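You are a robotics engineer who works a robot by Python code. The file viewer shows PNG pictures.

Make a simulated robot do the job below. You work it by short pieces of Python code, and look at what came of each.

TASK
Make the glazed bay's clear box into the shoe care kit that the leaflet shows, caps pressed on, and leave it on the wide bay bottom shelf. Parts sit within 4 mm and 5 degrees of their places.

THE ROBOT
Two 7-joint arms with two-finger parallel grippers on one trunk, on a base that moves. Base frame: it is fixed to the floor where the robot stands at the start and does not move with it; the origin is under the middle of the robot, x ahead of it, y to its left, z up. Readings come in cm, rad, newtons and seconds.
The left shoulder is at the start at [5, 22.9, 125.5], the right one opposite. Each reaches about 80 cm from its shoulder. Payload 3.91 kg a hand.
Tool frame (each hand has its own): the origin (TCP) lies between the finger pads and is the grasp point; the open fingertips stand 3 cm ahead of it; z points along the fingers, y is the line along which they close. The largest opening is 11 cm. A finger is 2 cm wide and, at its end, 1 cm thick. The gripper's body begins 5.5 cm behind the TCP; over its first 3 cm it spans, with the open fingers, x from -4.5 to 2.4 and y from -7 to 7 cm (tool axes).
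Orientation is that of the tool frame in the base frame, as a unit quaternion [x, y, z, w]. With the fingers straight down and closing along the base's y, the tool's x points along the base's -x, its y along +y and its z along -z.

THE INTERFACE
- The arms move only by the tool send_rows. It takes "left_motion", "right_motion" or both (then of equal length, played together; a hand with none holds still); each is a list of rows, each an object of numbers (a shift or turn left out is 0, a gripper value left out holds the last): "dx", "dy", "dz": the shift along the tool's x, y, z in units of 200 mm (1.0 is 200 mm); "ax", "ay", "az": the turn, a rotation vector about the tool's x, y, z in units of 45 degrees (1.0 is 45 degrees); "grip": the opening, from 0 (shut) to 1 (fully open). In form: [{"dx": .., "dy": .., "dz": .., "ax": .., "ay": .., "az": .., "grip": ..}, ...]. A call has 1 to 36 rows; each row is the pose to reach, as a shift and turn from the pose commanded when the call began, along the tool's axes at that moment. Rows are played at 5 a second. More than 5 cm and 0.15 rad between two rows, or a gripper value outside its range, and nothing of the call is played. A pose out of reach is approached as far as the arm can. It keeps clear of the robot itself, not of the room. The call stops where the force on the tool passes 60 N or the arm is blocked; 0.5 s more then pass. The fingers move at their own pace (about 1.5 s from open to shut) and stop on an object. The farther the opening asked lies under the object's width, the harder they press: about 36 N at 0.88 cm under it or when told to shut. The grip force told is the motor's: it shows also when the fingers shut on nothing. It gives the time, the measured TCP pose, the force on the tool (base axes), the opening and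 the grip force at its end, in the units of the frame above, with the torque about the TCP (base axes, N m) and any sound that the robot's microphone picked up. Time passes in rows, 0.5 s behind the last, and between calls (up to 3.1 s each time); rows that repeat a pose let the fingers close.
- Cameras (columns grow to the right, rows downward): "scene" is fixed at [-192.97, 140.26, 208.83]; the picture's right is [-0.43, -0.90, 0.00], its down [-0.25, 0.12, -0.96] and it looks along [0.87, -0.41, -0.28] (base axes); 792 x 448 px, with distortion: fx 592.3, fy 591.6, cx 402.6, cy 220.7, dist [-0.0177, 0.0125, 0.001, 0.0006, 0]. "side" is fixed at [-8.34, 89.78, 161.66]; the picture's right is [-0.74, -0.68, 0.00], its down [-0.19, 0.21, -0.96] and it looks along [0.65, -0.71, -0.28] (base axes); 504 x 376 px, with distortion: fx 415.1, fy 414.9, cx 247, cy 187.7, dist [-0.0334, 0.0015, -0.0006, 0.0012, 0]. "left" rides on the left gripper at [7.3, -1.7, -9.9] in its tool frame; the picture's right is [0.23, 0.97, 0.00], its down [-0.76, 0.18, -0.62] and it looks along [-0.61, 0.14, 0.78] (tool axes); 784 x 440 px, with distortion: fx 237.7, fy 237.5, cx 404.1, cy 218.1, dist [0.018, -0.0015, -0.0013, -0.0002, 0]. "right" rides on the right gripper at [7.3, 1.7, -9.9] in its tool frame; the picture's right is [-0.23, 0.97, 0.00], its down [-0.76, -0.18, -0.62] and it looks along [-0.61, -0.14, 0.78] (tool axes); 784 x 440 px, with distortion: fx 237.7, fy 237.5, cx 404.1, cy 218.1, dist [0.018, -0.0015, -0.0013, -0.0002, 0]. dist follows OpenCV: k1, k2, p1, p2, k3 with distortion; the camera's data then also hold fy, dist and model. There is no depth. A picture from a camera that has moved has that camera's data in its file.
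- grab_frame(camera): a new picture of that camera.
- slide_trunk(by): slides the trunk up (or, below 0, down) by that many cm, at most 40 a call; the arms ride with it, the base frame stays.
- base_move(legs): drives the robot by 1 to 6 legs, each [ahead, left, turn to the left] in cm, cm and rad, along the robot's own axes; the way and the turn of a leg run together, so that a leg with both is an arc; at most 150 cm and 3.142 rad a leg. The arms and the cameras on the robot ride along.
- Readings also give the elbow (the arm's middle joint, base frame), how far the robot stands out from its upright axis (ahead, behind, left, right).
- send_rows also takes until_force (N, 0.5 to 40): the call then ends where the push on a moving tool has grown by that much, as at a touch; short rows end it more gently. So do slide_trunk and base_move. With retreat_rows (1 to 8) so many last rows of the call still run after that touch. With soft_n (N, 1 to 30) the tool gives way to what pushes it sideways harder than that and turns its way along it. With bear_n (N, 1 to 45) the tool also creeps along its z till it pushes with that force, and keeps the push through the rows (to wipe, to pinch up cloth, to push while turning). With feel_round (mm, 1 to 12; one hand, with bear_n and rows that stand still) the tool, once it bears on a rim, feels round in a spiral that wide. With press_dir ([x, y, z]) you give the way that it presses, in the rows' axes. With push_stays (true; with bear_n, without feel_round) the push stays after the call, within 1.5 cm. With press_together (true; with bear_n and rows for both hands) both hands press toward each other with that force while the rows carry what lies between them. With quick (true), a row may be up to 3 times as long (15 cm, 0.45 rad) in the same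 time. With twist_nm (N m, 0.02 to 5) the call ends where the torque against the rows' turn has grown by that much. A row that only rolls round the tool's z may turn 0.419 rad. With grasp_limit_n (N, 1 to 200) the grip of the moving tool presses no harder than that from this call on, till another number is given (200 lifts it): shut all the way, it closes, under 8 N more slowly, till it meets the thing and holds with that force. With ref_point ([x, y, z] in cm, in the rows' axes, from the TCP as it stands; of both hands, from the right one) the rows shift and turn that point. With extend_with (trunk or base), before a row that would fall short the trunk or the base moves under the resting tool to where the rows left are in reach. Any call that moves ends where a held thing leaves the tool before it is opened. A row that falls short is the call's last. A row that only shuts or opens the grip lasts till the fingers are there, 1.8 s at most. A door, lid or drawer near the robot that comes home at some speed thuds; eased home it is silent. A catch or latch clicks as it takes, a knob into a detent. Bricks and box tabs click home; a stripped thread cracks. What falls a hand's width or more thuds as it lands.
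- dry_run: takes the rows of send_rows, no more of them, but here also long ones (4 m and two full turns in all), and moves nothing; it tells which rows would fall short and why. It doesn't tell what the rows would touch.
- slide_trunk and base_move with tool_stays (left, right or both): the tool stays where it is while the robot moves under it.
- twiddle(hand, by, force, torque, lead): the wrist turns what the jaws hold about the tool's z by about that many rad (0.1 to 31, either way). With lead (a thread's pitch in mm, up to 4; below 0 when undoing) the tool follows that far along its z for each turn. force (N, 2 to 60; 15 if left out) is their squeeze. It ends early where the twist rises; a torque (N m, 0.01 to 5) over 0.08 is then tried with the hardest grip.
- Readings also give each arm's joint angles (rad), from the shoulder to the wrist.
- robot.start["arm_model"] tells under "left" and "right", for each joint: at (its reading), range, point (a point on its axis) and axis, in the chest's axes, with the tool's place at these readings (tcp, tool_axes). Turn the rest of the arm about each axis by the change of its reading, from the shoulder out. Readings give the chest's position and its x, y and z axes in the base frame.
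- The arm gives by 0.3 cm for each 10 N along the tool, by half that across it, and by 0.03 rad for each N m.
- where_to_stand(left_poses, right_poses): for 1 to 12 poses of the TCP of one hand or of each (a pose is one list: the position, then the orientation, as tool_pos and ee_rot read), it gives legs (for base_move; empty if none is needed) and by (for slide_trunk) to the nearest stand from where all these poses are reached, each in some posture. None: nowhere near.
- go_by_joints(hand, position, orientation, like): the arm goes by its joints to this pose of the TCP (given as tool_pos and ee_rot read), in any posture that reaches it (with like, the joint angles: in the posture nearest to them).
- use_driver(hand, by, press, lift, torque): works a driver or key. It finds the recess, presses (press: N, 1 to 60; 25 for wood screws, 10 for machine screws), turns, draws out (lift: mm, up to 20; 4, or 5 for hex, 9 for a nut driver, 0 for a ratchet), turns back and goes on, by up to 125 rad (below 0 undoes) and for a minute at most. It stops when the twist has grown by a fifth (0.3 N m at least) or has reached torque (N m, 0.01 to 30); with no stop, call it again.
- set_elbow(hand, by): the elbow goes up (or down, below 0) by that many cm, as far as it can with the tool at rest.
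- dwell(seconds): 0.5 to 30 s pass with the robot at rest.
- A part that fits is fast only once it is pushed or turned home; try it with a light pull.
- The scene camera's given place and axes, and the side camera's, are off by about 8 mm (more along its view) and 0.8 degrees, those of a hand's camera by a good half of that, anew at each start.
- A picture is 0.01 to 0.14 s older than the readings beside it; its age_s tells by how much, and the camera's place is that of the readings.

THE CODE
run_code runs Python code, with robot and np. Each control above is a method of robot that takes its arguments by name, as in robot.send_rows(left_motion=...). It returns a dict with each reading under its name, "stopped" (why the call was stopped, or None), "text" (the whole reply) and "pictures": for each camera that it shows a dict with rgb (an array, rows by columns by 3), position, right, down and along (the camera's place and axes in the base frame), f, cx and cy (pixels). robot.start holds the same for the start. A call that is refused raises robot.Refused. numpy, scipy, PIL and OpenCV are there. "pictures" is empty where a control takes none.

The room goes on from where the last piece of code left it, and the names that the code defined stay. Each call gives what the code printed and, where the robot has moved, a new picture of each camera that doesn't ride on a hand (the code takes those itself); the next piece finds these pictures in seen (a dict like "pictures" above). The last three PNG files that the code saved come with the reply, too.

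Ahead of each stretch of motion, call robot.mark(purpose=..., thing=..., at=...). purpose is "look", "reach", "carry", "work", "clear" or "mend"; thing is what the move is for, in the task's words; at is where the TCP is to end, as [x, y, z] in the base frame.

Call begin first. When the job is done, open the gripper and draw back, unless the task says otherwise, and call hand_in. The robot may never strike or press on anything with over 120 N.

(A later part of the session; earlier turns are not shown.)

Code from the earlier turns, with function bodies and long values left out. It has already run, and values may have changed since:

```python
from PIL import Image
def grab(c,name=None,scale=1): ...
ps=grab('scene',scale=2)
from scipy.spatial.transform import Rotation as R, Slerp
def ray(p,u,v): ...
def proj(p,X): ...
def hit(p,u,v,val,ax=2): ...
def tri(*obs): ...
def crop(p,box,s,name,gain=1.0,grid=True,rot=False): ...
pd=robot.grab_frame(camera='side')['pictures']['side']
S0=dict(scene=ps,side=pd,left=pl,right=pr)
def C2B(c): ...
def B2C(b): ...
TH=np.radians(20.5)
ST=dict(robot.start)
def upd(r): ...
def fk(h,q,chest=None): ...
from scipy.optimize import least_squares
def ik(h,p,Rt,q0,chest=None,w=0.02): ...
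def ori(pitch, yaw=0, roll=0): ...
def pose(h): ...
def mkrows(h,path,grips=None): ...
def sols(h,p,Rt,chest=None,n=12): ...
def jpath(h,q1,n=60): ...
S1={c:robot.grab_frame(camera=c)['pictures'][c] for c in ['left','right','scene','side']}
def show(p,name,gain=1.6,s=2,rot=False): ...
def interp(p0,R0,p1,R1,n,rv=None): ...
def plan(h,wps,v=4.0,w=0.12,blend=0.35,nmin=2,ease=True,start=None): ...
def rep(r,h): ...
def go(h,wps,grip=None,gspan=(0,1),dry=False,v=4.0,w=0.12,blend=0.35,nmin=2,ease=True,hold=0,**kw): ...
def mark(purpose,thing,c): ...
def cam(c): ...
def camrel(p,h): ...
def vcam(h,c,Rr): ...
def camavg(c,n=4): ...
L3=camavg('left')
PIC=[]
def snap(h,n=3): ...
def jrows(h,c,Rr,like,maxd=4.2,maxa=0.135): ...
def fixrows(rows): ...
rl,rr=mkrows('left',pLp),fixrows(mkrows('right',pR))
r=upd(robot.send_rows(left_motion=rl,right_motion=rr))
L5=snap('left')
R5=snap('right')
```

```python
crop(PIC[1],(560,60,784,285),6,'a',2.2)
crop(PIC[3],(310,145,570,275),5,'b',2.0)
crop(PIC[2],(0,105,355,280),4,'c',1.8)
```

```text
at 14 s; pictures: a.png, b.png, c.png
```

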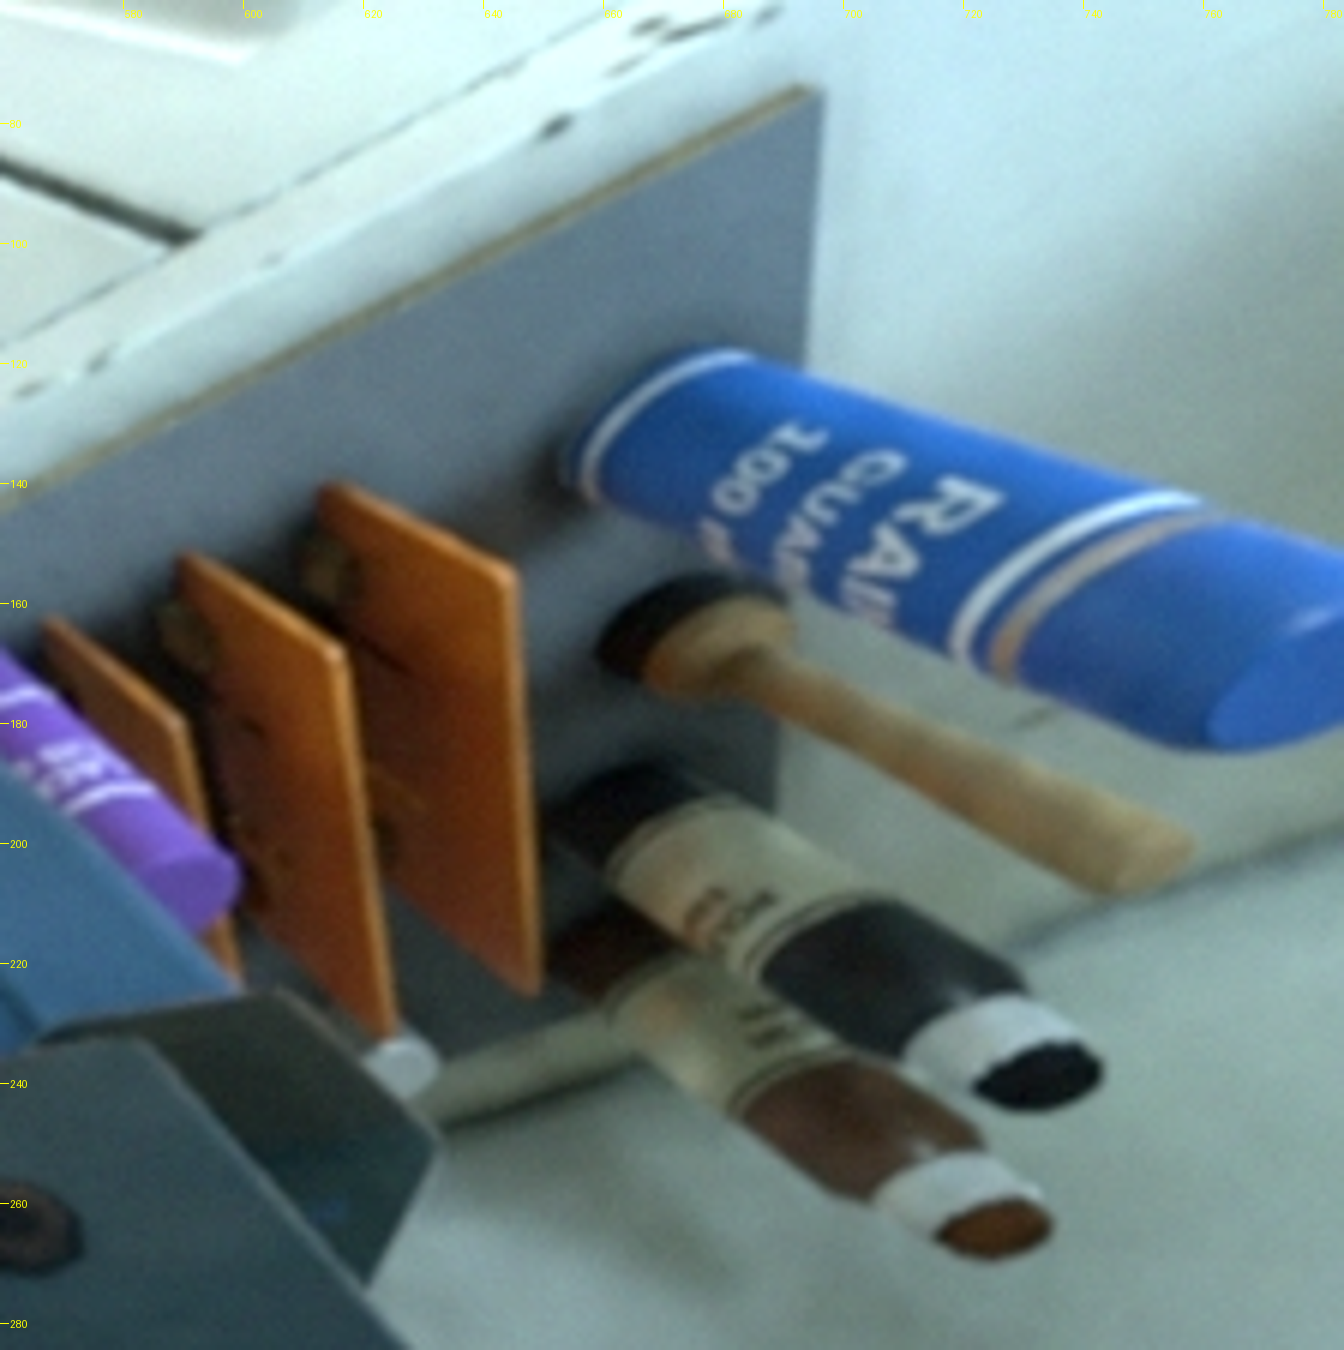

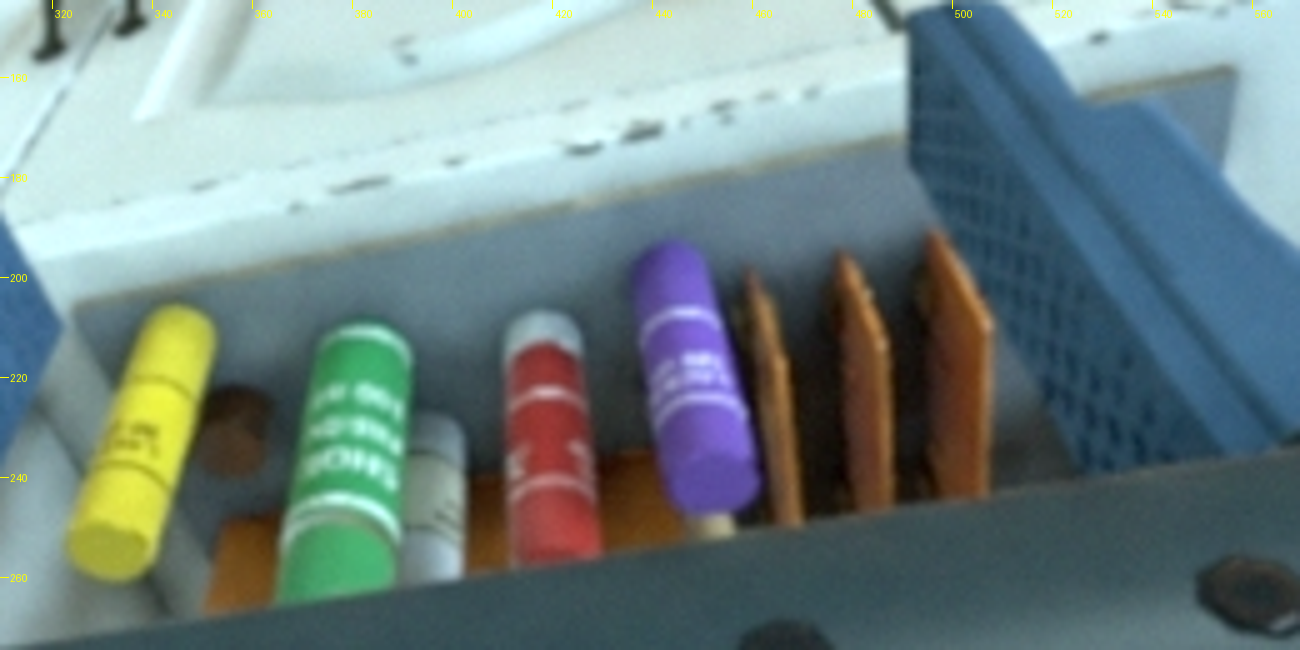

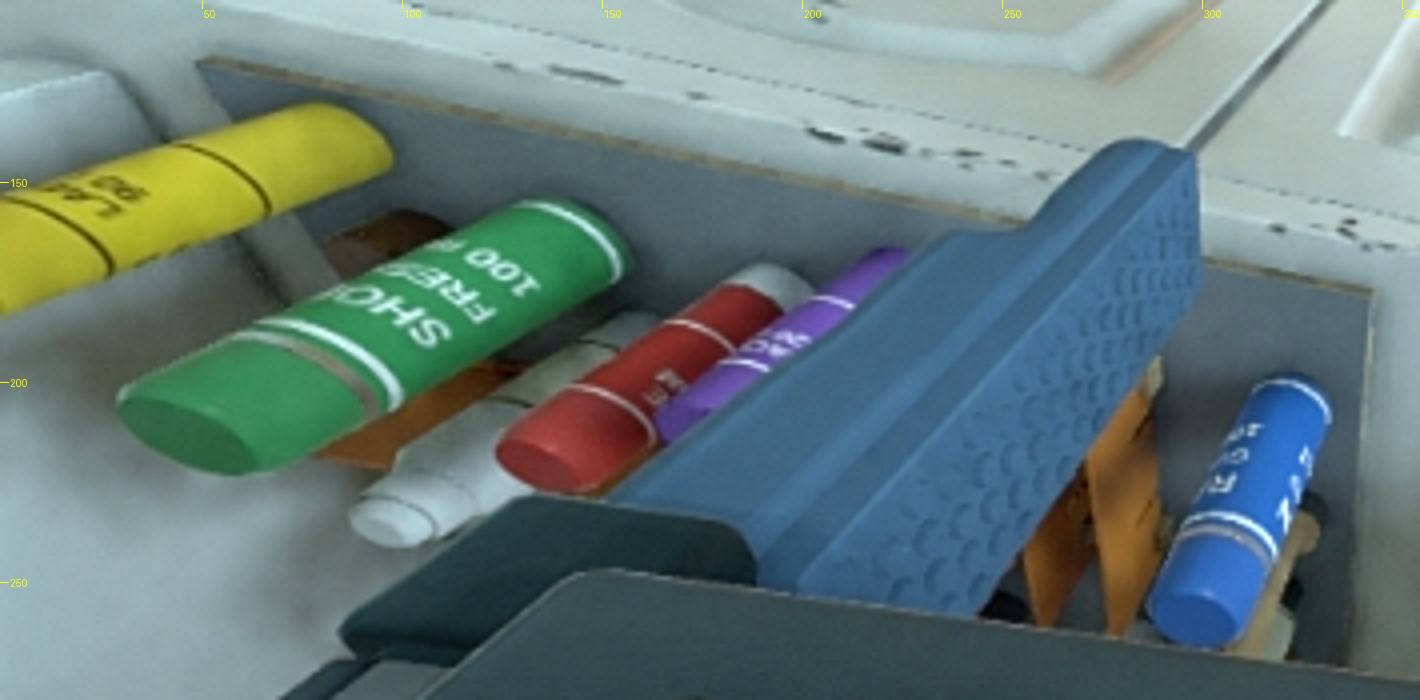

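```python
OBS={}
def add(pid,**kw):
    for k,uv in kw.items(): OBS.setdefault(k,{})[pid]=uv
add(7,matFL=(358.5,250.3),matBL=(370.8,104.5),blue=(398.3,157.8),brown=(405,56.7),black=(403,86.5),capW=(433.2,119.3),capK=(469.2,129),teal=(504.2,105.5),c1ft=(437,217.2),c1bt=(432.3,132.5),c1fb=(424,232),c2ft=(459.8,219.8),c2bt=(451.8,135.7),c2fb=(444.2,233.2),c3ft=(482.3,221.2),c3bt=(470.7,138.5),c3fb=(463.2,234.8),brush1=(392.5,122.3),beige=(548.7,134.2),white=(593.3,174.2),red=(561.7,195.5),green=(625.3,202),yellow=(657.5,232),brush2=(520.7,171.2),Btr=(583.2,122.2),Btl=(502.8,138.7),Atr=(606.5,183.3),Atl=(500.3,169),matFR=(601.7,265.8),chip=(386,266.5),chA=(493.3,272),chB=(481.2,271.7))
add(8,teal=(317,99.5),beige=(354.5,111.7),white=(390,138.2),red=(345.3,175),green=(397,164.2),yellow=(462.8,184.5),brush2=(311.7,162.8),capW=(309.2,126.5),Btr=(455.3,69.5),Atr=(467.2,134.8),Atl=(339,159),matFR=(490,232),brown=(236.5,91.5),black=(227,120),brush1=(212.8,155.3),blue=(186.2,187),c1bt=(283.7,143.7),c2bt=(301.2,140.7),c3bt=(319.2,137.5))
add(0,matFL=(441.3,153.3),matBL=(445.5,268.3),blue=(433.7,242),purple=(315.7,227.3),red=(286.2,243.7),brush2=(326.5,253.7),brush1=(436.7,263.2),capW=(395,270.8),c1ft=(384.3,199.5),c1bt=(398.7,262),c1fb=(387.2,181.2),c2ft=(363.7,201.5),c2bt=(381.5,263.2),c2fb=(368.8,182.8),c3ft=(343.2,203.3),c3bt=(365,265.3),c3fb=(350.5,185.3),chip=(415,143.7),chA=(312.5,157),chB=(324.5,155.2))
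add(1,matFL=(696.7,75.7),c1ft=(645,154.8),c1bt=(648.7,225),c1fb=(614.5,139.8),c2ft=(615.8,168.2),c2fb=(590.8,151.7),c3ft=(589.2,179.2),c3fb=(568.2,162.8),purple=(592.8,207.5),black=(733.7,239.5),brown=(725.8,265),brush1=(750.3,203.3),chip=(651.7,80.7))
add(3,matFL=(556.7,158.9),matFR=(324.3,205.5),yellow=(331.5,255.1),purple=(452.5,240.9),c1ft=(507.1,208.9),c2ft=(485.9,212.9),c3ft=(465.5,216.1),chA=(425.9,174.1),chB=(438.1,170.5),chip=(529.5,151.9))
add(2,matFR=(48.8,120.3),matFL=(342.5,178.3),green=(45.8,213.5),red=(133.8,221.3),white=(95.3,235.3),blue=(297.8,260),chip=(318.8,161.5),chA=(205.8,138.3),chB=(220.8,141))
CAL={'left':np.zeros(6),'right':np.zeros(6)}
def cc(p,cal=None,dp=None):
    """calibrated camera in the CABINET frame"""
    h=p['hand'];c=(cal or CAL)[h];tp,tR=p['tcp']
    d=dict(p)
    A=np.array([p['right'],p['down'],p['along']])
    pos=p['position']+tR.apply(c[:3]);A=R.from_rotvec(tR.apply(c[3:])).apply(A)
    if dp is not None: pos=pos+dp[:3];A=R.from_rotvec(dp[3:]).apply(A)
    d['position']=B2C(pos);d['right'],d['down'],d['along']=B2C(A);return d
def BA(extra=None,verbose=True):
    names=[k for k in OBS if len(OBS[k])>1];pids=sorted({i for k in names for i in OBS[k]})
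    X0=np.array([tri(*[(cc(PIC[i]),*uv) for i,uv in OBS[k].items()])[0] for k in names])
    per={i:([j for j,k in enumerate(names) if i in OBS[k]],np.array([OBS[k][i] for k in names if i in OBS[k]])) for i in pids}
    def f(x):
        cal={'left':x[:6],'right':x[6:12]};D=x[12:12+6*len(pids)].reshape(-1,6);X=x[12+6*len(pids):].reshape(-1,3);res=[]
        for n,i in enumerate(pids):
            res.append(((proj(cc(PIC[i],cal,D[n]),X[per[i][0]])-per[i][1])/0.6).ravel())
        res.append((x[:12].reshape(2,6)/[.3,.3,.3,.007,.007,.007]).ravel());res.append((D/[.05,.05,.05,.001,.001,.001]).ravel())
        if extra: res.append(extra(cal,dict(zip(names,X))))
        return np.concatenate(res)
    s=least_squares(f,np.r_[CAL['left'],CAL['right'],np.zeros(6*len(pids)),X0.ravel()],loss='soft_l1',x_scale='jac')
    x=s.x;CAL['left']=x[:6];CAL['right']=x[6:12]
    sd=np.sqrt(np.diag(np.linalg.inv(s.jac.T@s.jac)))
    print('cal',x[:12].reshape(2,6)*[1,1,1,57.3,57.3,57.3],'sd',sd[:12].reshape(2,6)*[1,1,1,57.3,57.3,57.3],'rms',np.sqrt(np.mean(s.fun**2)))
    X=dict(zip(names,x[12+6*len(pids):].reshape(-1,3)))
    if verbose:
        for k in names: print(k,X[k],[round(float(np.linalg.norm(proj(cc(PIC[i]),X[k])[0]-uv)),1) for i,uv in OBS[k].items()])
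    return X
PT=BA()
```

```text
cal [[-0.88  0.2   1.08 -0.3   0.25 -0.24]
 [-0.24  0.32 -0.22  0.46  0.03  0.11]] sd [[0.19 0.08 0.28 0.1  0.12 0.11]
 [0.21 0.18 0.28 0.18 0.18 0.12]] rms 0.6129414756517986
matFL [ 51.69  16.69 100.9 ] [0.2, 0.5, 1.3, 1.0, 0.6]
matBL [ 84.16  16.95 100.17] [0.3, 0.4]
blue [ 58.63  13.35 115.92] [0.3, 0.4, 0.4, 0.8]
brown [ 79.86  12.4  113.98] [0.3, 0.3, 0.5]
black [ 73.04  12.64 113.97] [0.2, 0.3, 0.7]
capW [ 79.34   4.27 103.62] [0.5, 0.2, 0.2]
teal [ 73.62  -4.03 113.73] [0.3, 0.3]
c1ft [ 55.41   6.06 107.9 ] [0.2, 0.2, 1.0, 0.9]
c1bt [ 71.61   6.18 107.73] [0.3, 0.3, 0.4, 0.6]
c1fb [ 55.61   6.11 101.32] [0.3, 0.6, 0.5]
c2ft [ 55.47   2.47 107.82] [0.3, 0.2, 0.7, 0.7]
c2bt [ 71.64   2.54 107.67] [0.1, 0.1, 0.3]
c2fb [ 55.62   2.54 101.4 ] [0.2, 0.7, 0.5]
c3ft [ 55.45  -1.1  107.8 ] [0.8, 0.4, 0.7, 0.6]
c3bt [ 71.75  -1.08 107.62] [0.2, 0.4, 0.3]
c3fb [ 55.7   -1.04 101.35] [0.1, 0.4, 0.5]
brush1 [ 66.17  13.88 113.56] [0.6, 0.7, 0.4, 1.0]
beige [ 68.87 -10.79 113.96] [0.1, 0.1]
white [ 62.02 -16.23 114.26] [0.2, 1.7, 1.0]
red [ 57.75  -9.85 114.  ] [0.2, 0.2, 0.6, 0.4]
green [ 56.55 -17.4  116.04] [0.8, 0.2, 0.9]
yellow [ 53.91 -24.71 113.64] [0.5, 0.2, 0.7]
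brush2 [ 61.05  -4.43 113.73] [0.1, 0.6, 0.5]
Btr [ 80.83 -27.28 108.1 ] [0.1, 0.1]
Atr [ 65.73 -27.17 108.16] [0.1, 0.1]
Atl [ 65.59  -5.62 108.07] [0.1, 0.2]
matFR [ 51.93 -28.9  100.93] [0.7, 0.5, 1.1, 0.3]
chip [ 49.59  12.15 100.01] [0.1, 0.2, 0.7, 0.6, 0.2]
chA [49.77 -6.76 99.96] [0.2, 0.2, 0.5, 0.3]
chB [ 49.65  -4.4  100.  ] [0.2, 0.2, 0.5, 0.1]
purple [ 54.9   -3.93 114.05] [0.8, 1.4, 2.9]
at 14 s; pictures: none, as the robot has not moved
```

```python
def T2C(p,X): 
    tp,tR=p['tcp'];return B2C(tp+tR.apply(np.array(X,float)))
def overlay(p,box,s,name,lines=(),pts=(),gain=1.8,cal=None):
    from PIL import ImageDraw
    crop(p,box,s,name,gain);im=Image.open(name+'.png');d=ImageDraw.Draw(im);c=cc(p,cal)
    f=lambda X:[tuple(x) for x in (proj(c,X)-box[:2]+.5)*s]
    for L in lines:
        col=(255,0,0)
        if isinstance(L,tuple): L,col=L
        L=np.array(L,float);L=np.concatenate([np.linspace(L[i],L[i+1],6) for i in range(len(L)-1)])
        d.line(f(L),fill=col,width=1)
    for X in pts:
        x,y=f(X)[0];d.ellipse([x-3,y-3,x+3,y+3],outline=(255,0,255))
    im.save(name+'.png')
def fing(p,w=11): return [T2C(p,[[1,s*w/2,-3],[1,s*w/2,3],[-1,s*w/2,3],[-1,s*w/2,-3]]) for s in(1,-1)]
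overlay(L3,(230,120,580,310),4,'a',fing(L3),gain=2.5)
overlay(PIC[1],(230,120,580,310),4,'b',fing(PIC[1]),gain=2)
overlay(L3,(230,120,580,310),4,'c',fing(L3),gain=2.5,cal={'left':np.zeros(6)})
```

```text
at 14 s; pictures: a.png, b.png, c.png
```

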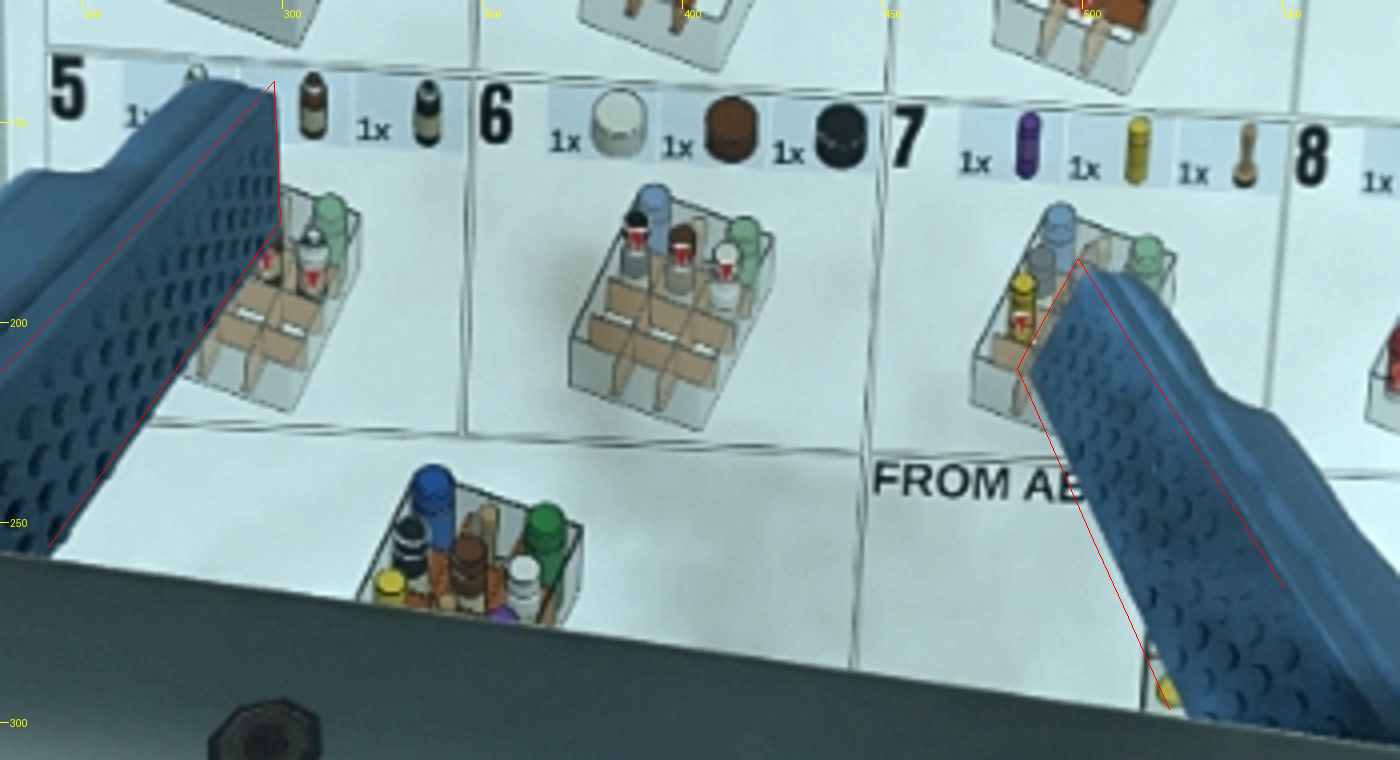

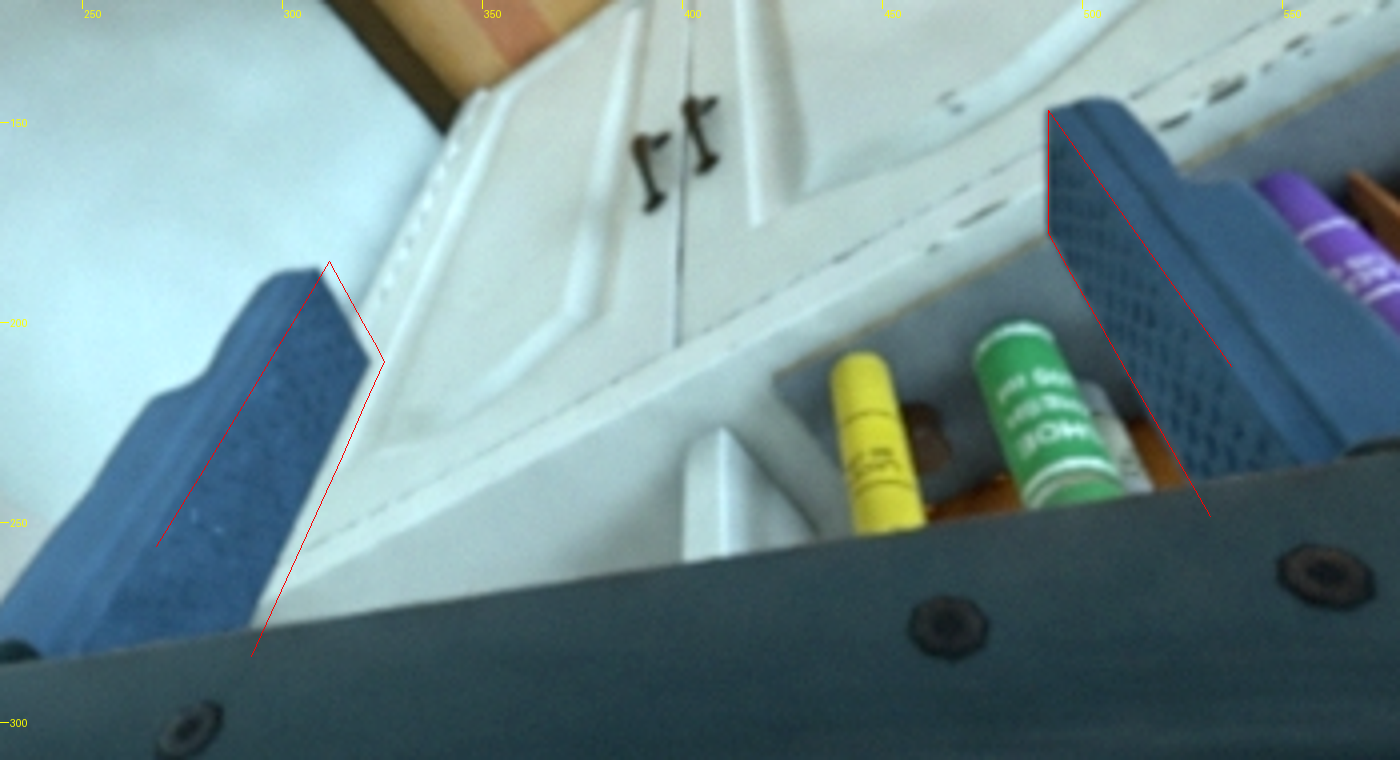

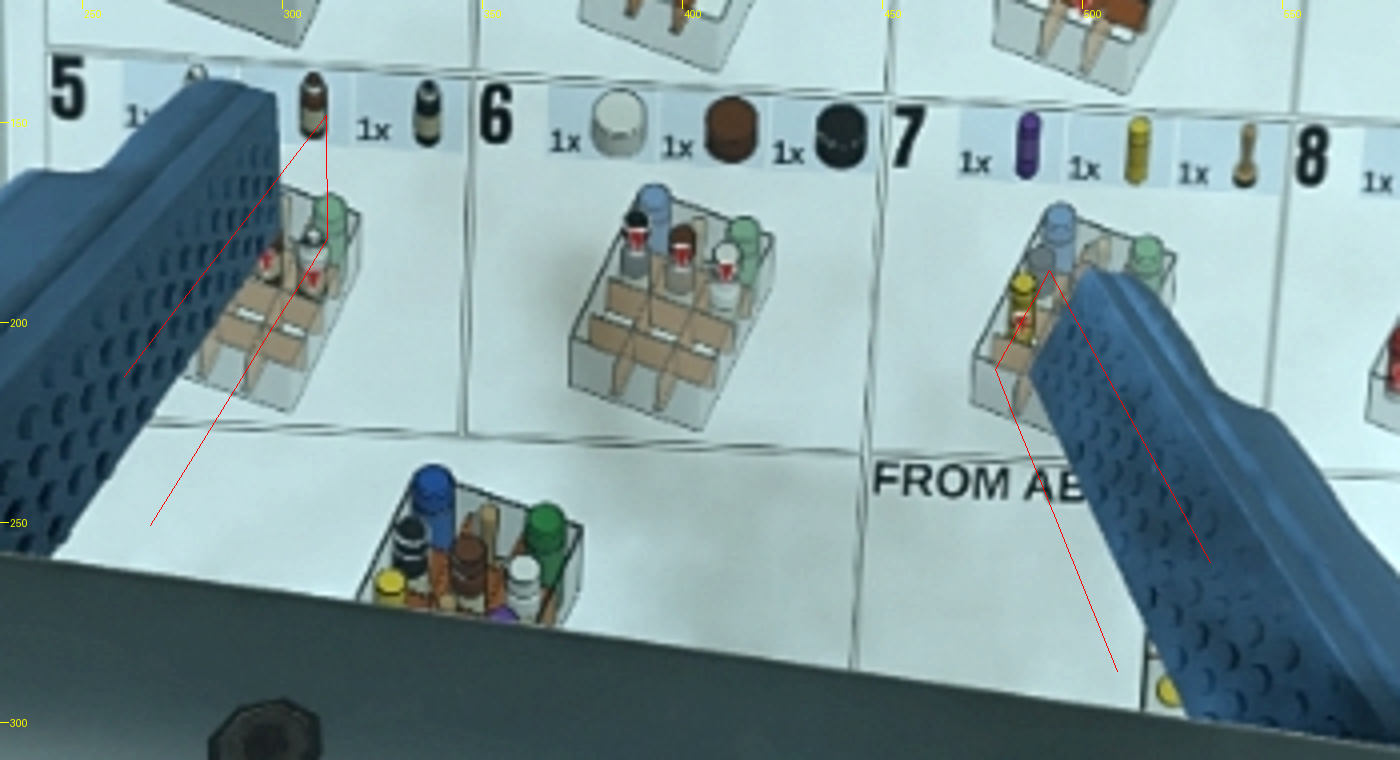

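```python
FT={'left':[([.97,-5.5,3],(298.5,142.8)),([-.97,-5.5,3],(299.8,176.5)),([.97,5.5,3],(501.5,186.5)),([-.97,5.5,3],(487,213.3))],
    'right':[([.97,-5.49,3],(309,186.3)),([-.97,-5.49,3],(322.3,209.5)),([.97,5.49,3],(491.3,147)),([-.97,5.49,3],(491.3,177.8))]}
def extra(cal,X):
    res=[]
    for h,p in (('left',PIC[7]),('right',PIC[8])):
        res.append(((proj(cc(p,cal),T2C(p,[a for a,b in FT[h]]))-np.array([b for a,b in FT[h]]))/0.7).ravel())
    return np.concatenate(res)
PT=BA(extra);print(extra(CAL,PT)*.7)
```

```text
cal [[-0.89  0.29  1.44 -0.26  0.06 -0.19]
 [-0.2   0.49  0.15  0.61 -0.24  0.18]] sd [[0.04 0.03 0.05 0.09 0.08 0.09]
 [0.04 0.04 0.05 0.1  0.1  0.1 ]] rms 0.666662532901419
matFL [ 51.9   16.68 100.52] [0.1, 0.6, 0.9, 0.6, 0.7]
matBL [ 84.12  16.92 100.05] [0.2, 0.5]
blue [ 58.81  13.35 115.69] [0.5, 0.2, 0.9, 0.3]
brown [ 79.98  12.37 113.72] [0.1, 0.2, 0.3]
black [ 73.19  12.61 113.71] [0.4, 0.1, 0.6]
capW [ 79.47   4.25 103.35] [0.3, 0.3, 0.4]
teal [ 73.82  -4.05 113.42] [0.4, 0.1]
c1ft [ 55.57   6.04 107.62] [0.7, 0.2, 1.0, 0.5]
c1bt [ 71.77   6.16 107.47] [0.3, 0.4, 0.4, 0.5]
c1fb [ 55.79   6.08 101.02] [0.3, 0.6, 0.4]
c2ft [ 55.63   2.46 107.56] [0.2, 0.4, 0.4, 0.4]
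c2bt [ 71.8    2.52 107.4 ] [0.2, 0.2, 0.2]
c2fb [ 55.8    2.51 101.11] [0.5, 0.8, 0.3]
c3ft [ 55.59  -1.11 107.55] [1.3, 0.6, 0.6, 0.3]
c3bt [ 71.91  -1.1  107.34] [0.2, 0.2, 0.3]
c3fb [ 55.87  -1.07 101.08] [0.2, 0.5, 0.3]
brush1 [ 66.31  13.86 113.3 ] [1.0, 0.2, 0.2, 0.9]
beige [ 69.08 -10.83 113.65] [0.2, 0.3]
white [ 62.22 -16.29 113.97] [0.0, 2.1, 1.3]
red [ 57.95  -9.9  113.71] [0.2, 0.4, 0.6, 0.5]
green [ 56.76 -17.48 115.77] [0.8, 0.7, 1.3]
yellow [ 54.15 -24.8  113.33] [0.3, 0.6, 0.4]
brush2 [ 61.24  -4.47 113.46] [0.5, 0.2, 0.4]
Btr [ 81.02 -27.3  107.72] [0.3, 0.1]
Atr [ 65.94 -27.22 107.82] [0.1, 0.3]
Atl [ 65.77  -5.64 107.78] [0.3, 0.1]
matFR [ 52.11 -28.97 100.62] [0.9, 0.4, 1.0, 0.3]
chip [49.8  12.13 99.65] [0.3, 0.2, 0.5, 0.4, 0.2]
chA [49.94 -6.78 99.67] [0.3, 0.3, 0.3, 0.3]
chB [49.82 -4.42 99.71] [0.5, 0.1, 0.5, 0.2]
purple [ 55.01  -3.92 113.8 ] [0.7, 1.4, 2.7]
[ 0.19 -0.65  0.3  -0.17  0.46  0.17 -0.42  0.03 -0.09 -0.59  0.45  0.58 -0.21 -0.12 -0.07 -0.46]
at 14 s; pictures: none, as the robot has not moved
```

```python
so=dict(blue=(226.7,279.8),purple=(267,258.7),red=(265.7,246.2),green=(278.7,230.2),white=(259.2,234.2),beige=(230,239.5),teal=(204.2,245.7),black=(172.5,272),brush1=(196.2,282.5),brush2=(246.7,253.7),c1ft=(252.5,297.8),c2ft=(258.2,290.3),c3ft=(262.5,283.7),matFL=(250.3,354.2),matFR=(303.2,263.7),Btr=(217.3,231.7))
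def fixcal(p,obs,extra_=()):
    p=dict(p);p['hand']='fix';p['tcp']=(np.zeros(3),R.identity())
    X=np.array([PT[k] for k in obs]+[a for a,b in extra_]);U=np.array(list(obs.values())+[b for a,b in extra_])
    s=least_squares(lambda c:np.r_[((proj(cc(p,{'fix':c}),X)-U)/.5).ravel(),c/[1.2,1.2,1.2,.014,.014,.014]],np.zeros(6),loss='soft_l1')
    print(s.x*[1,1,1,57.3,57.3,57.3],np.round(s.fun[:-6]*.5,1));return s.x
CAL['side']=fixcal(pd,so,[(T2C(PIC[0],[0,6,3]),(297.5,239.5))])
CAL['scene']=fixcal(ps,dict(blue=(392,244),purple=(422,241.5),red=(426,237.3),beige=(411.8,231.6),teal=(396,232.6),black=(372.8,239.6),brown=(364,236.4),matFL=(397,279),matBL=(353.5,262.5)))
def fx(c,p=None):
    p=dict(p if p is not None else camavg(c,3));p['hand']=c;p['tcp']=(np.zeros(3),R.identity());return p
SD=fx('side',pd);SC=fx('scene',ps)
c=lambda i:cc(PIC[i])
print('ldiv foot',hit(c(0),606,140,100),hit(c(3),741,129,100),hit(c(8),131,265,100),hit(c(2),476,209,100))
print('back corners',hit(c(7),230,63,100),hit(c(8),476.5,74,100),hit(c(8),184,138,100))
print('rdiv foot',hit(c(1),409,227,100),hit(c(7),614,259.5,100),hit(c(2),25,122,100))
print('edge',hit(c(0),760,94,100),hit(c(0),0,193,100),hit(c(3),150,229,100))
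print('shelf left end top',tri((c(4),68,67),(cc(SC),348,204.5)),'bot',tri((c(4),100,106),(cc(SC),348,209.5)))
for uv in [(162,212),(163,231),(305,130),(305,141)]: print('side shelf',hit(cc(SD),*uv,54,0))
print('shelf L2',hit(c(4),400,131,54,0),hit(c(4),400,169,54,0),hit(c(4),400,131,55,0),hit(c(4),400,169,55,0))
print('box FR bottom',tri((c(0),102,212),(c(8),662,187),(cc(SD),309.5,234.5)),hit(c(8),662,187,100))
print('box FR top',tri((c(0),39,249),(c(8),739,137.5),(cc(SD),310,206.5)))
print('capK',hit(c(7),469.2,129,103.4),'capBr',hit(c(3),355.9,233.9,103.4),'Btl',hit(c(7),502.8,138.7,107.75))
```

```text
[0.09 0.25 0.05 0.54 0.53 0.26] [-0.1 -0.5  1.7 -1.3  0.1  0.4  0.1 -0.   0.1  0.4 -0.2 -0.3 -0.5  0.9  0.4  1.7 -0.2  0.8  0.2 -0.  -0.2 -0.1 -0.8  0.3 -0.   0.1 -0.4 -0.5 -0.2 -0.1  0.5
 -0.5  0.4 -0.3]
[-0.45  0.13  0.31 -0.09  0.94  0.88] [ 0.  -0.4  0.5 -0.5  0.3 -0.2 -0.1  0.2 -0.1  0.4 -0.   0.4 -0.   0.3  0.  -0.  -1.3 -0.2]
ldiv foot [ 53.41  45.08 100.  ] [ 53.74  44.96 100.  ] [ 53.65  44.8  100.  ] [ 53.08  45.04 100.  ]
back corners [ 87.95  44.63 100.  ] [ 88.41 -32.74 100.  ] [ 87.99  44.1  100.  ]
rdiv foot [ 53.8  -33.74 100.  ] [ 53.9  -33.39 100.  ] [ 53.71 -33.57 100.  ]
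edge [ 49.1   65.24 100.  ] [ 49.83 -69.18 100.  ] [ 49.51 -70.91 100.  ]
shelf left end top (array([ 53.84,  44.37, 142.24]), array([0.29, 0.29])) bot (array([ 53.84,  44.31, 139.81]), array([0.06, 0.06]))
side shelf [ 54.    43.32 142.46]
side shelf [ 54.    43.37 139.73]
side shelf [ 54.   -31.9  142.42]
side shelf [ 54.   -32.43 139.06]
shelf L2 [ 54.    22.17 143.78] [ 54.    21.36 140.01] [ 55.    22.1  143.13] [ 55.    21.23 139.13]
box FR bottom (array([ 56.4 , -54.56,  99.78]), array([0.13, 0.05, 0.11])) [ 56.33 -54.34 100.  ]
box FR top (array([ 56.37, -54.18, 110.86]), array([0.21, 0.07, 0.22]))
capK [ 78.43  -3.39 103.4 ] capBr [ 58.68 -23.91 103.4 ] Btl [ 72.77  -7.31 107.75]
at 14 s; pictures: none, as the robot has not moved
```

```python
def gridpic(pf,tcp,box,s,name,plane='xz',off=0,r1=range(-10,13,2),r2=range(-26,5,2),gain=2.2):
    from PIL import ImageDraw
    crop(pf,box,s,name,gain,False);im=Image.open(name+'.png');d=ImageDraw.Draw(im);c_=cc(pf)
    for a in r1:
        for b in r2:
            X={'xz':[a,off,b],'yz':[off,a,b]}[plane]
            x,y=(proj(c_,B2C(tcp[0]+tcp[1].apply(X)))[0]-box[:2]+.5)*s
            d.ellipse([x-1.5,y-1.5,x+1.5,y+1.5],fill=(255,0,0) if a and b else (255,255,0))
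            if a==r1[0]: d.text((x+3,y),str(b),fill=(255,255,0))
            if b==r2[0]: d.text((x,y-12),str(a),fill=(255,255,0))
    im.save(name+'.png')
gridpic(fx('side',S1['side']),PIC[2]['tcp'],(280,90,430,295),6,'a')
gridpic(fx('side',S0['side']),PIC[0]['tcp'],(270,85,400,250),7,'b','yz',r1=range(-10,11,2))
s_=fx('side');crop(s_,(240,130,450,280),6,'c',2.5)
```

```text
at 14 s; pictures: a.png, b.png, c.png
```

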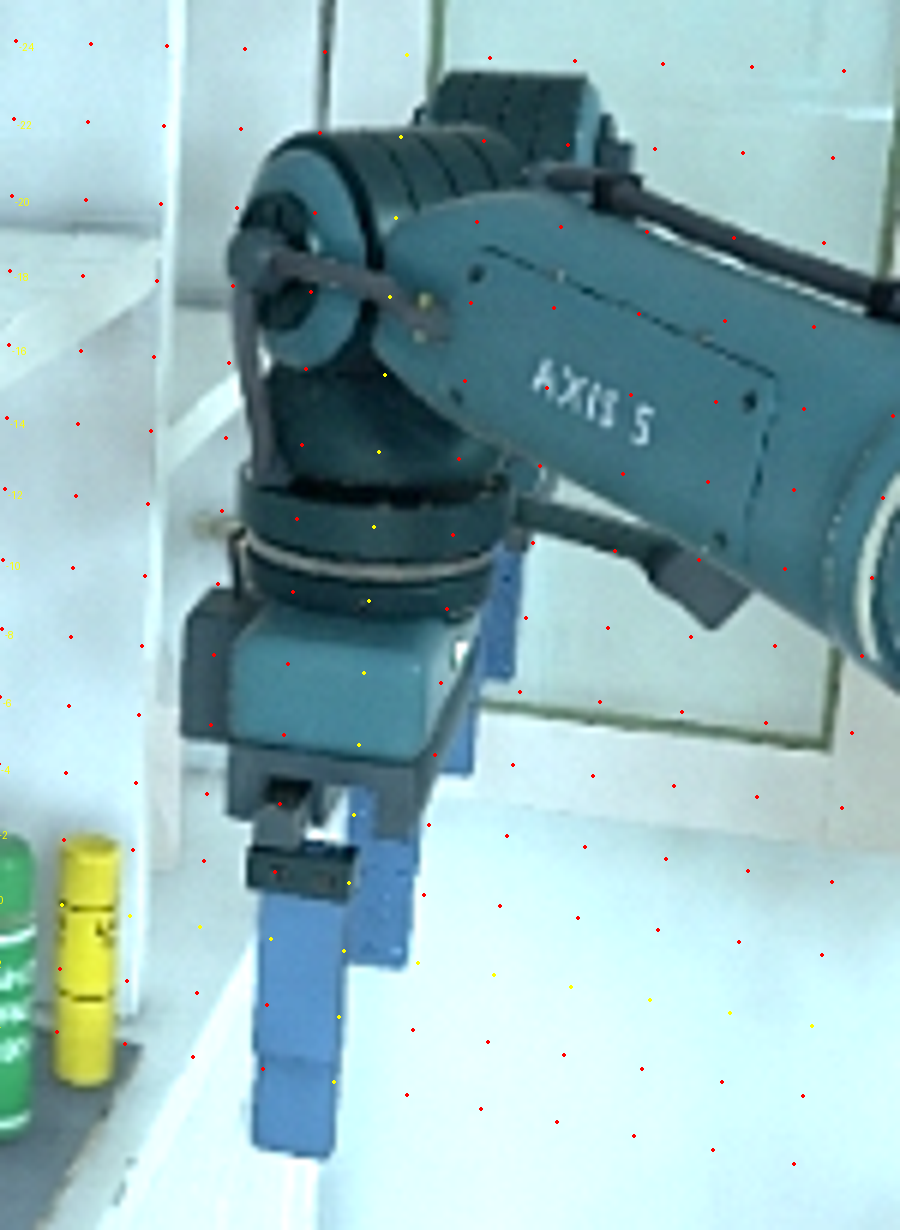

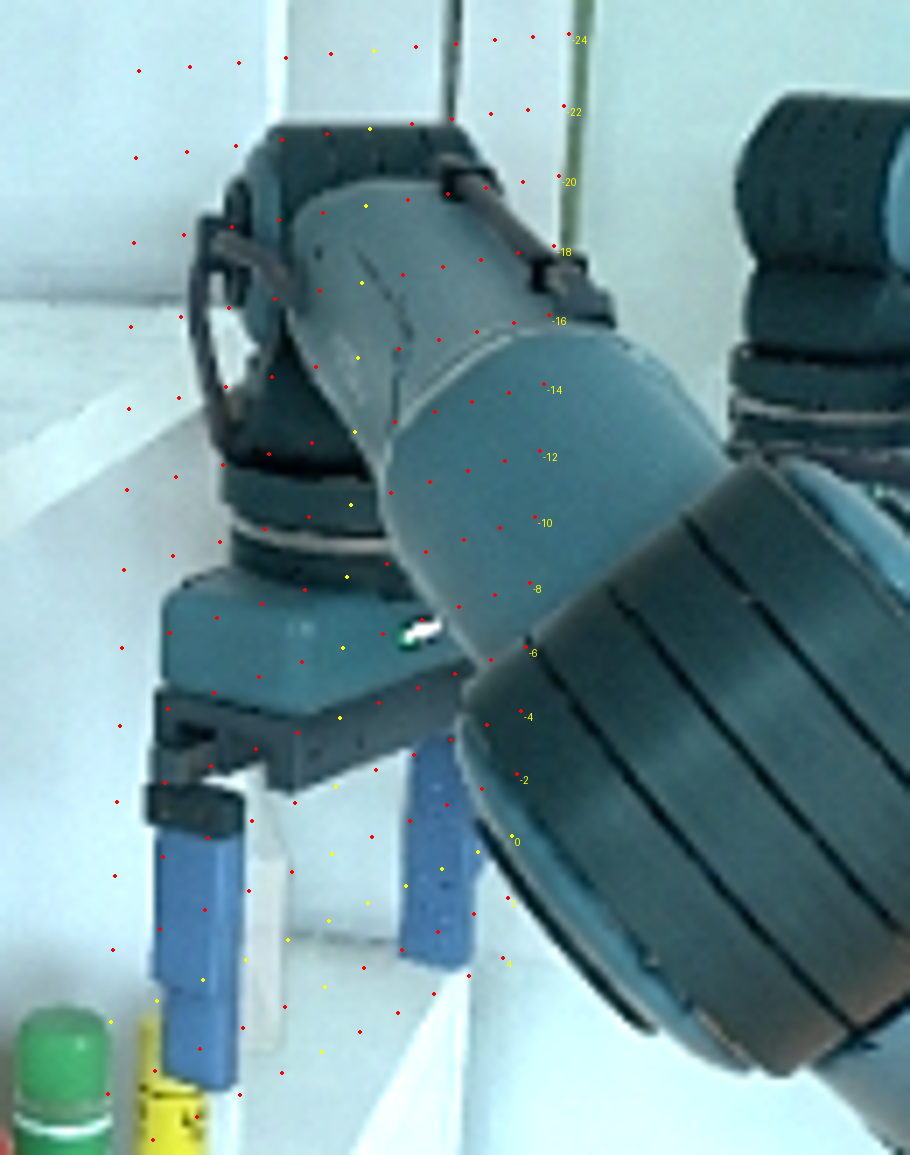

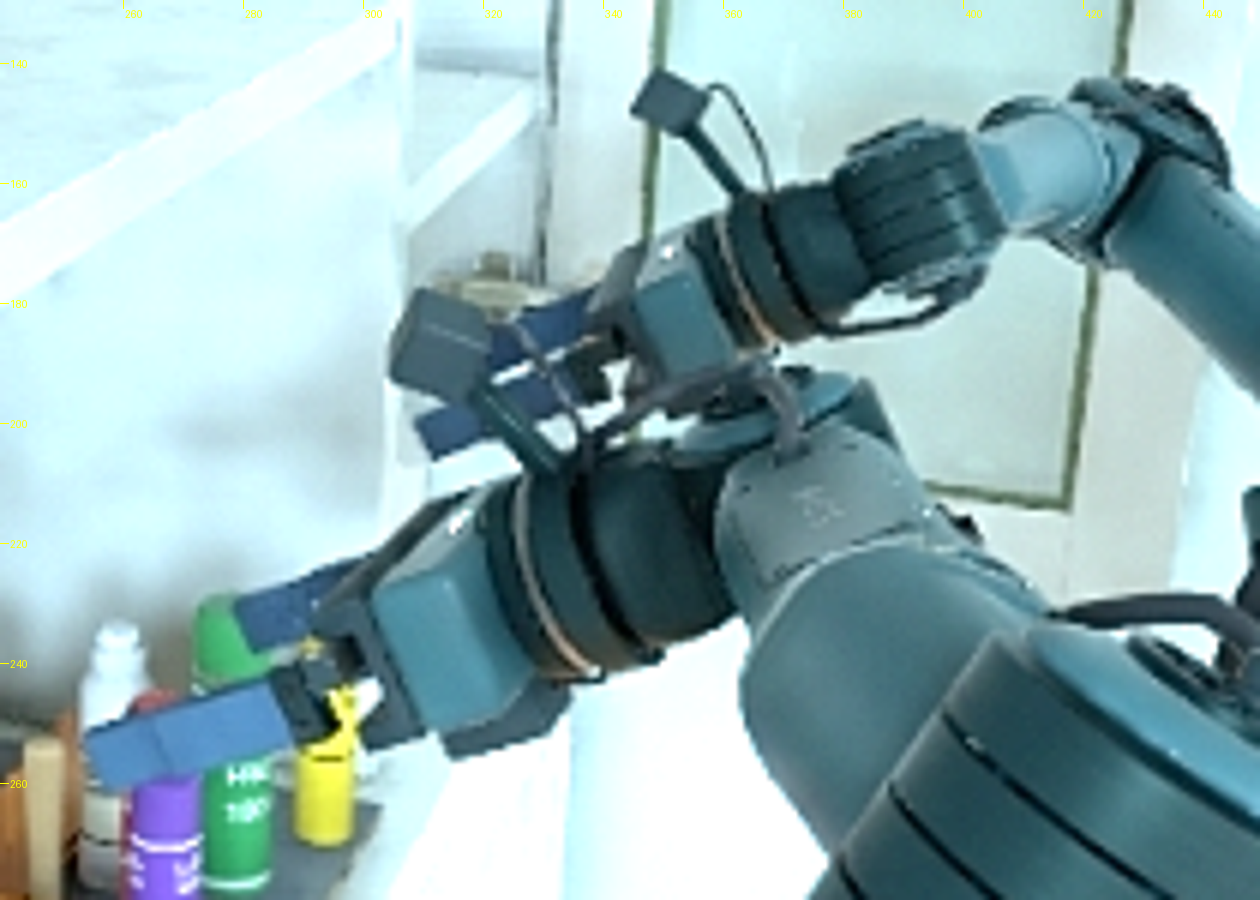

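```python
def toolhit(p,u,v,val,ax):
    o,d=ray(cc(p),u,v);tp,tR=p['tcp'];o=tR.inv().apply(C2B(o)-tp);d=tR.inv().apply(C2B(d));return o+d*(val-o[ax])/d[ax]
for uv in [(14,356),(711,409),(143,248),(634,315)]: print(toolhit(PIC[7],*uv,2.4,0))
print('glazed shelf',hit(c(3),0,391,54.5,0),hit(c(3),140,374,54.5,0),hit(c(3),0,410,54.5,0),hit(c(3),120,397,54.5,0))
print('left bay shelf',hit(c(4),60,165,54.5,0),hit(c(4),60,179,54.5,0))
print('glazed right wall',hit(c(0),3,206,100),hit(c(0),53,238,100))
ZC=100.0;ZM=100.5
ITEM={ # u,v,top,radius
 'blue':[*PT['blue'],1.8],'green':[*PT['green'],1.8],'purple':[55.1,-3.95,113.5,1.5],'yellow':[*PT['yellow'],1.5],'red':[*PT['red'],1.5],'beige':[*PT['beige'],1.5],'teal':[*PT['teal'],1.5],
 'white':[*PT['white'],1.75],'black':[*PT['black'],1.75],'brown':[*PT['brown'],1.75],'brush1':[*PT['brush1'],1.7],'brush2':[*PT['brush2'],1.7],
 'capW':[*PT['capW'],1.6],'capK':[78.43,-3.39,103.4,1.6],'capB':[58.68,-23.91,103.4,1.6]}
ITEM={k:np.array(v,float) for k,v in ITEM.items()}
def abox(u0,u1,v0,v1,z0,z1): return ('box',np.array([u0+u1,v0+v1,z0+z1])/2,np.array([u1-u0,v1-v0,z1-z0])/2,0.)
def plate(a,b,z0,z1,t=.4):
    a=np.array(a[:2],float);b=np.array(b[:2],float);return ('box',np.r_[(a+b)/2,(z0+z1)/2],np.array([np.linalg.norm(b-a)/2,t/2,(z1-z0)/2]),np.arctan2(*(b-a)[::-1]))
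ENV={'counter':abox(49.4,90,-75,86,0,ZC),'mat':abox(52,84.1,-29,16.8,99,ZM),'back':abox(88,95,-75,86,0,230),'lwall':abox(53.5,90,44.5,46.6,100,230),'rwall':abox(53.6,90,-35.2,-33,100,230),
 'shelf':abox(54,90,-33,44.5,139.3,142.5),'gshelf':abox(54,90,-73,-35,129,132.5),'lshelf':abox(54,90,46,86,129,132.5),'gwall':abox(50,90,-76,-72,100,230),'door':plate([50,-73],[10,-78],100,225,4),
 'A':plate(PT['Atl'],PT['Atr'],ZM,107.8),'B':plate([72.8,-7.3],PT['Btr'],ZM,107.8)}
for i in '123': ENV['c'+i]=plate(PT['c%sft'%i],PT['c%sbt'%i],ZM,107.6)
def setbox(cu,cv,ang,L=22.6,W=17.0,H=11.0):
    Rm=R.from_euler('z',ang).as_matrix()[:2,:2];P=[np.array([cu,cv])+Rm@np.array(x) for x in [(L/2-.15,W/2-.15),(-L/2+.15,W/2-.15),(-L/2+.15,-W/2+.15),(L/2-.15,-W/2+.15)]]
    for i in range(4): ENV['box%d'%i]=plate(P[i],P[(i+1)%4],ZC,ZC+H,.3)
setbox(67.7,-46,0)
def sdf(o,X):
    if o[0]=='box':
        d=X-o[1];ca,sa=np.cos(o[3]),np.sin(o[3]);d=np.stack([ca*d[:,0]+sa*d[:,1],-sa*d[:,0]+ca*d[:,1],d[:,2]],1);q=np.abs(d)-o[2]
    else:
        u,v,z0,z1,r_=o[1];q=np.stack([np.hypot(X[:,0]-u,X[:,1]-v)-r_,np.abs(X[:,2]-(z0+z1)/2)-(z1-z0)/2],1)
    return np.linalg.norm(np.maximum(q,0),axis=1)+np.minimum(q.max(1),0)
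def obstacles():
    O=dict(ENV)
    for k,(u,v,t,r_) in ITEM.items():
        if k.startswith('brush'): O[k]=('cyl',(u,v,100,t,1.0));O[k+'_h']=('cyl',(u,v,100,104,1.7))
        elif k in('white','black','brown'): O[k]=('cyl',(u,v,100,t-2.2,r_));O[k+'_n']=('cyl',(u,v,100,t,1.25))
        else: O[k]=('cyl',(u,v,100,t,r_))
    return O
def bpts(x0,x1,y0,y1,z0,z1,st=.6):
    ax=[np.linspace(a,b,max(2,int(np.ceil((b-a)/st))+1)) for a,b in((x0,x1),(y0,y1),(z0,z1))]
    G=np.stack(np.meshgrid(*ax,indexing='ij'),-1);m=np.ones(G.shape[:3],bool);m[1:-1,1:-1,1:-1]=False;return G[m]
def handpts(h,w):
    parts={}
    f=np.concatenate([bpts(-1,1,w/2,w/2+1,0.2,3),bpts(-1,1,w/2,w/2+1.5,-3.5,0.2),bpts(-1.3,1.3,w/2,w/2+1.6,-5.5,-3.5)])
    parts['finger']=(np.concatenate([f,f*[1,-1,1]]),0)
    parts['rail']=(bpts(-2.4,2.4,-5.8,5.8,-11,-5.5,.8),0);parts['ctrl']=(bpts(-4.5,-2.4,-4,4,-11,-7,.8),0)
    parts['flange']=(np.array([[0,0,z] for z in(-12,-13.5,-15,-17)],float),3.5);parts['wrist']=(np.array([[0,0,-19.]]),4.0)
    parts['cam']=(np.array([[8.0,-1.9 if h=='left' else 1.9,-10.8]]),2.2)
    return parts
RC=R.from_euler('z',-TH)
def clear(h,path,w,held=None,skip=(),arm=True,q0=None,chest=None,top=6,show_q=False):
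    O={k:o for k,o in obstacles().items() if not any(k==s or k.startswith(s+'_') or (s=='box' and k.startswith('box')) for s in skip)};parts=handpts(h,w)
    if held is not None: parts['held']=(held,0)
    best={};q=np.array(ST[h+'_joint angles'] if q0 is None else q0,float);emax=0
    for i,(p,Rr) in enumerate(path):
        W={k:(B2C(p+Rr.apply(X)),r_) for k,(X,r_) in parts.items()}
        if arm:
            q,e=ik(h,p,Rr,q,chest,w=0.05);emax=max(emax,e);pts=B2C(fk(h,q,chest)[2])
            W['forearm']=(np.linspace(pts[5],pts[3],12)[1:],np.linspace(3.8,6,12)[1:])
            if show_q: print(i,q,round(e,2),pts[3])
        for k,(X,r_) in W.items():
            for n,o in O.items():
                d=float((sdf(o,X)-r_).min())
                if d<best.get((k,n),(99,))[0]: best[(k,n)]=(d,i)
    print('  clear:',', '.join('%s-%s %.1f@%d'%(k,n,d,i) for (k,n),(d,i) in sorted(best.items(),key=lambda x:x[1])[:top]),'| ik %.2f'%emax,q if arm else '')
    return q
def chk(h,wps,w,held=None,skip=(),start=None,v=2,wr=.08,blend=.35,**kw):
    st=(C2B(start[0]),start[1]) if start else None
    path,_,_=plan(h,[(C2B(a),b) for a,b in wps],v,wr,blend,start=st);return clear(h,path,w,held,skip,**kw)
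def tip(c,Rr,d=3.0): return np.array(c,float)-d*(RC*Rr).as_matrix()[:,2]
chk('right',[([43,-40,124],ori(38)),([49,-53,119],ori(45))],4)
chk('right',[(tip([65,-54.3,112],ori(50)),ori(50)),(tip([68,-54.3,107.5],ori(50)),ori(50))],4,start=([49,-53,119],ori(45)))
```

```text
[ 2.4  -5.26 -7.3 ]
[ 2.4   5.23 -7.28]
[ 2.4  -5.28 -5.54]
[ 2.4   5.24 -5.46]
glazed shelf [ 54.5  -71.79 129.54] [ 54.5  -47.89 129.29] [ 54.5  -67.48 131.95] [ 54.5  -48.21 131.75]
left bay shelf [ 54.5   54.16 130.59] [ 54.5   56.06 128.05]
glazed right wall [ 52.6  -72.16 100.  ] [ 61.65 -71.59 100.  ]
  clear: cam-gshelf 4.8@19, finger-rwall 6.5@5, finger-box1 7.9@19, finger-box2 8.0@19, finger-gshelf 8.1@5, rail-gshelf 8.4@19 | ik 0.00 [ 1.95  1.6  -1.73  1.7  -1.64  1.01  0.12]
  clear: cam-gshelf -2.8@4, wrist-gshelf -1.3@8, flange-gshelf -0.5@7, forearm-gshelf 0.9@9, ctrl-box2 1.3@11, rail-box2 1.5@11 | ik 0.00 [ 1.6   0.95 -1.72  0.78 -1.32  0.82 -0.24]
at 14 s; pictures: none, as the robot has not moved
```

```python
def handpts(h,w):
    parts={}
    f=np.concatenate([bpts(-1,1,w/2,w/2+1,0.2,3),bpts(-1,1,w/2,w/2+1.5,-3.5,0.2),bpts(-1.3,1.3,w/2,w/2+1.6,-5.5,-3.5)])
    parts['finger']=(np.concatenate([f,f*[1,-1,1]]),0)
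    parts['rail']=(bpts(-2.4,2.4,-5.4,5.4,-11,-5.5,.8),0);parts['ctrl']=(bpts(-4.5,-2.4,-4,4,-11,-7,.8),0)
    parts['flange']=(np.array([[0,0,z] for z in(-12,-13.5,-15,-17)],float),3.5);parts['wrist']=(np.array([[0,0,-19.]]),4.0)
    parts['cam']=(np.array([[8.0,-1.9 if h=='left' else 1.9,-10.8]]),2.2)
    return parts
W=[([44,-40,123],ori(35)),(tip([52,-54,116],ori(40)),ori(40))]
chk('right',W,6)
mark('reach','clear box',W[-1][0])
go('right',W,grip=3.5)
R6=snap('right');show(R6,'a',1.6)
```

```text
clear: cam-gshelf 5.2@19, finger-rwall 5.9@4, finger-box1 6.6@19, finger-box2 7.2@19, finger-gshelf 7.7@5, rail-gshelf 9.0@19 | ik 0.00 [ 1.92  1.63 -1.77  1.69 -1.64  0.85  0.09]
right C [ 49.65 -54.13 117.79] pitch 39.7 yaw 0.1 ytilt -0.2 w 3.53 gf 0.1 F [ 0.2  -0.61 -0.3 ] T [ 0.01 -0.   -0.02] q [1.782, 1.627, -1.63, 1.688, -1.627, 0.848, 0.086] elb [  5.29 -53.85 125.53] t 17.0 stop None
  >> right joints allow a turn about the tool's z of: [2.793, -2.967]
at 17 s; pictures: scene, side, a.png
```

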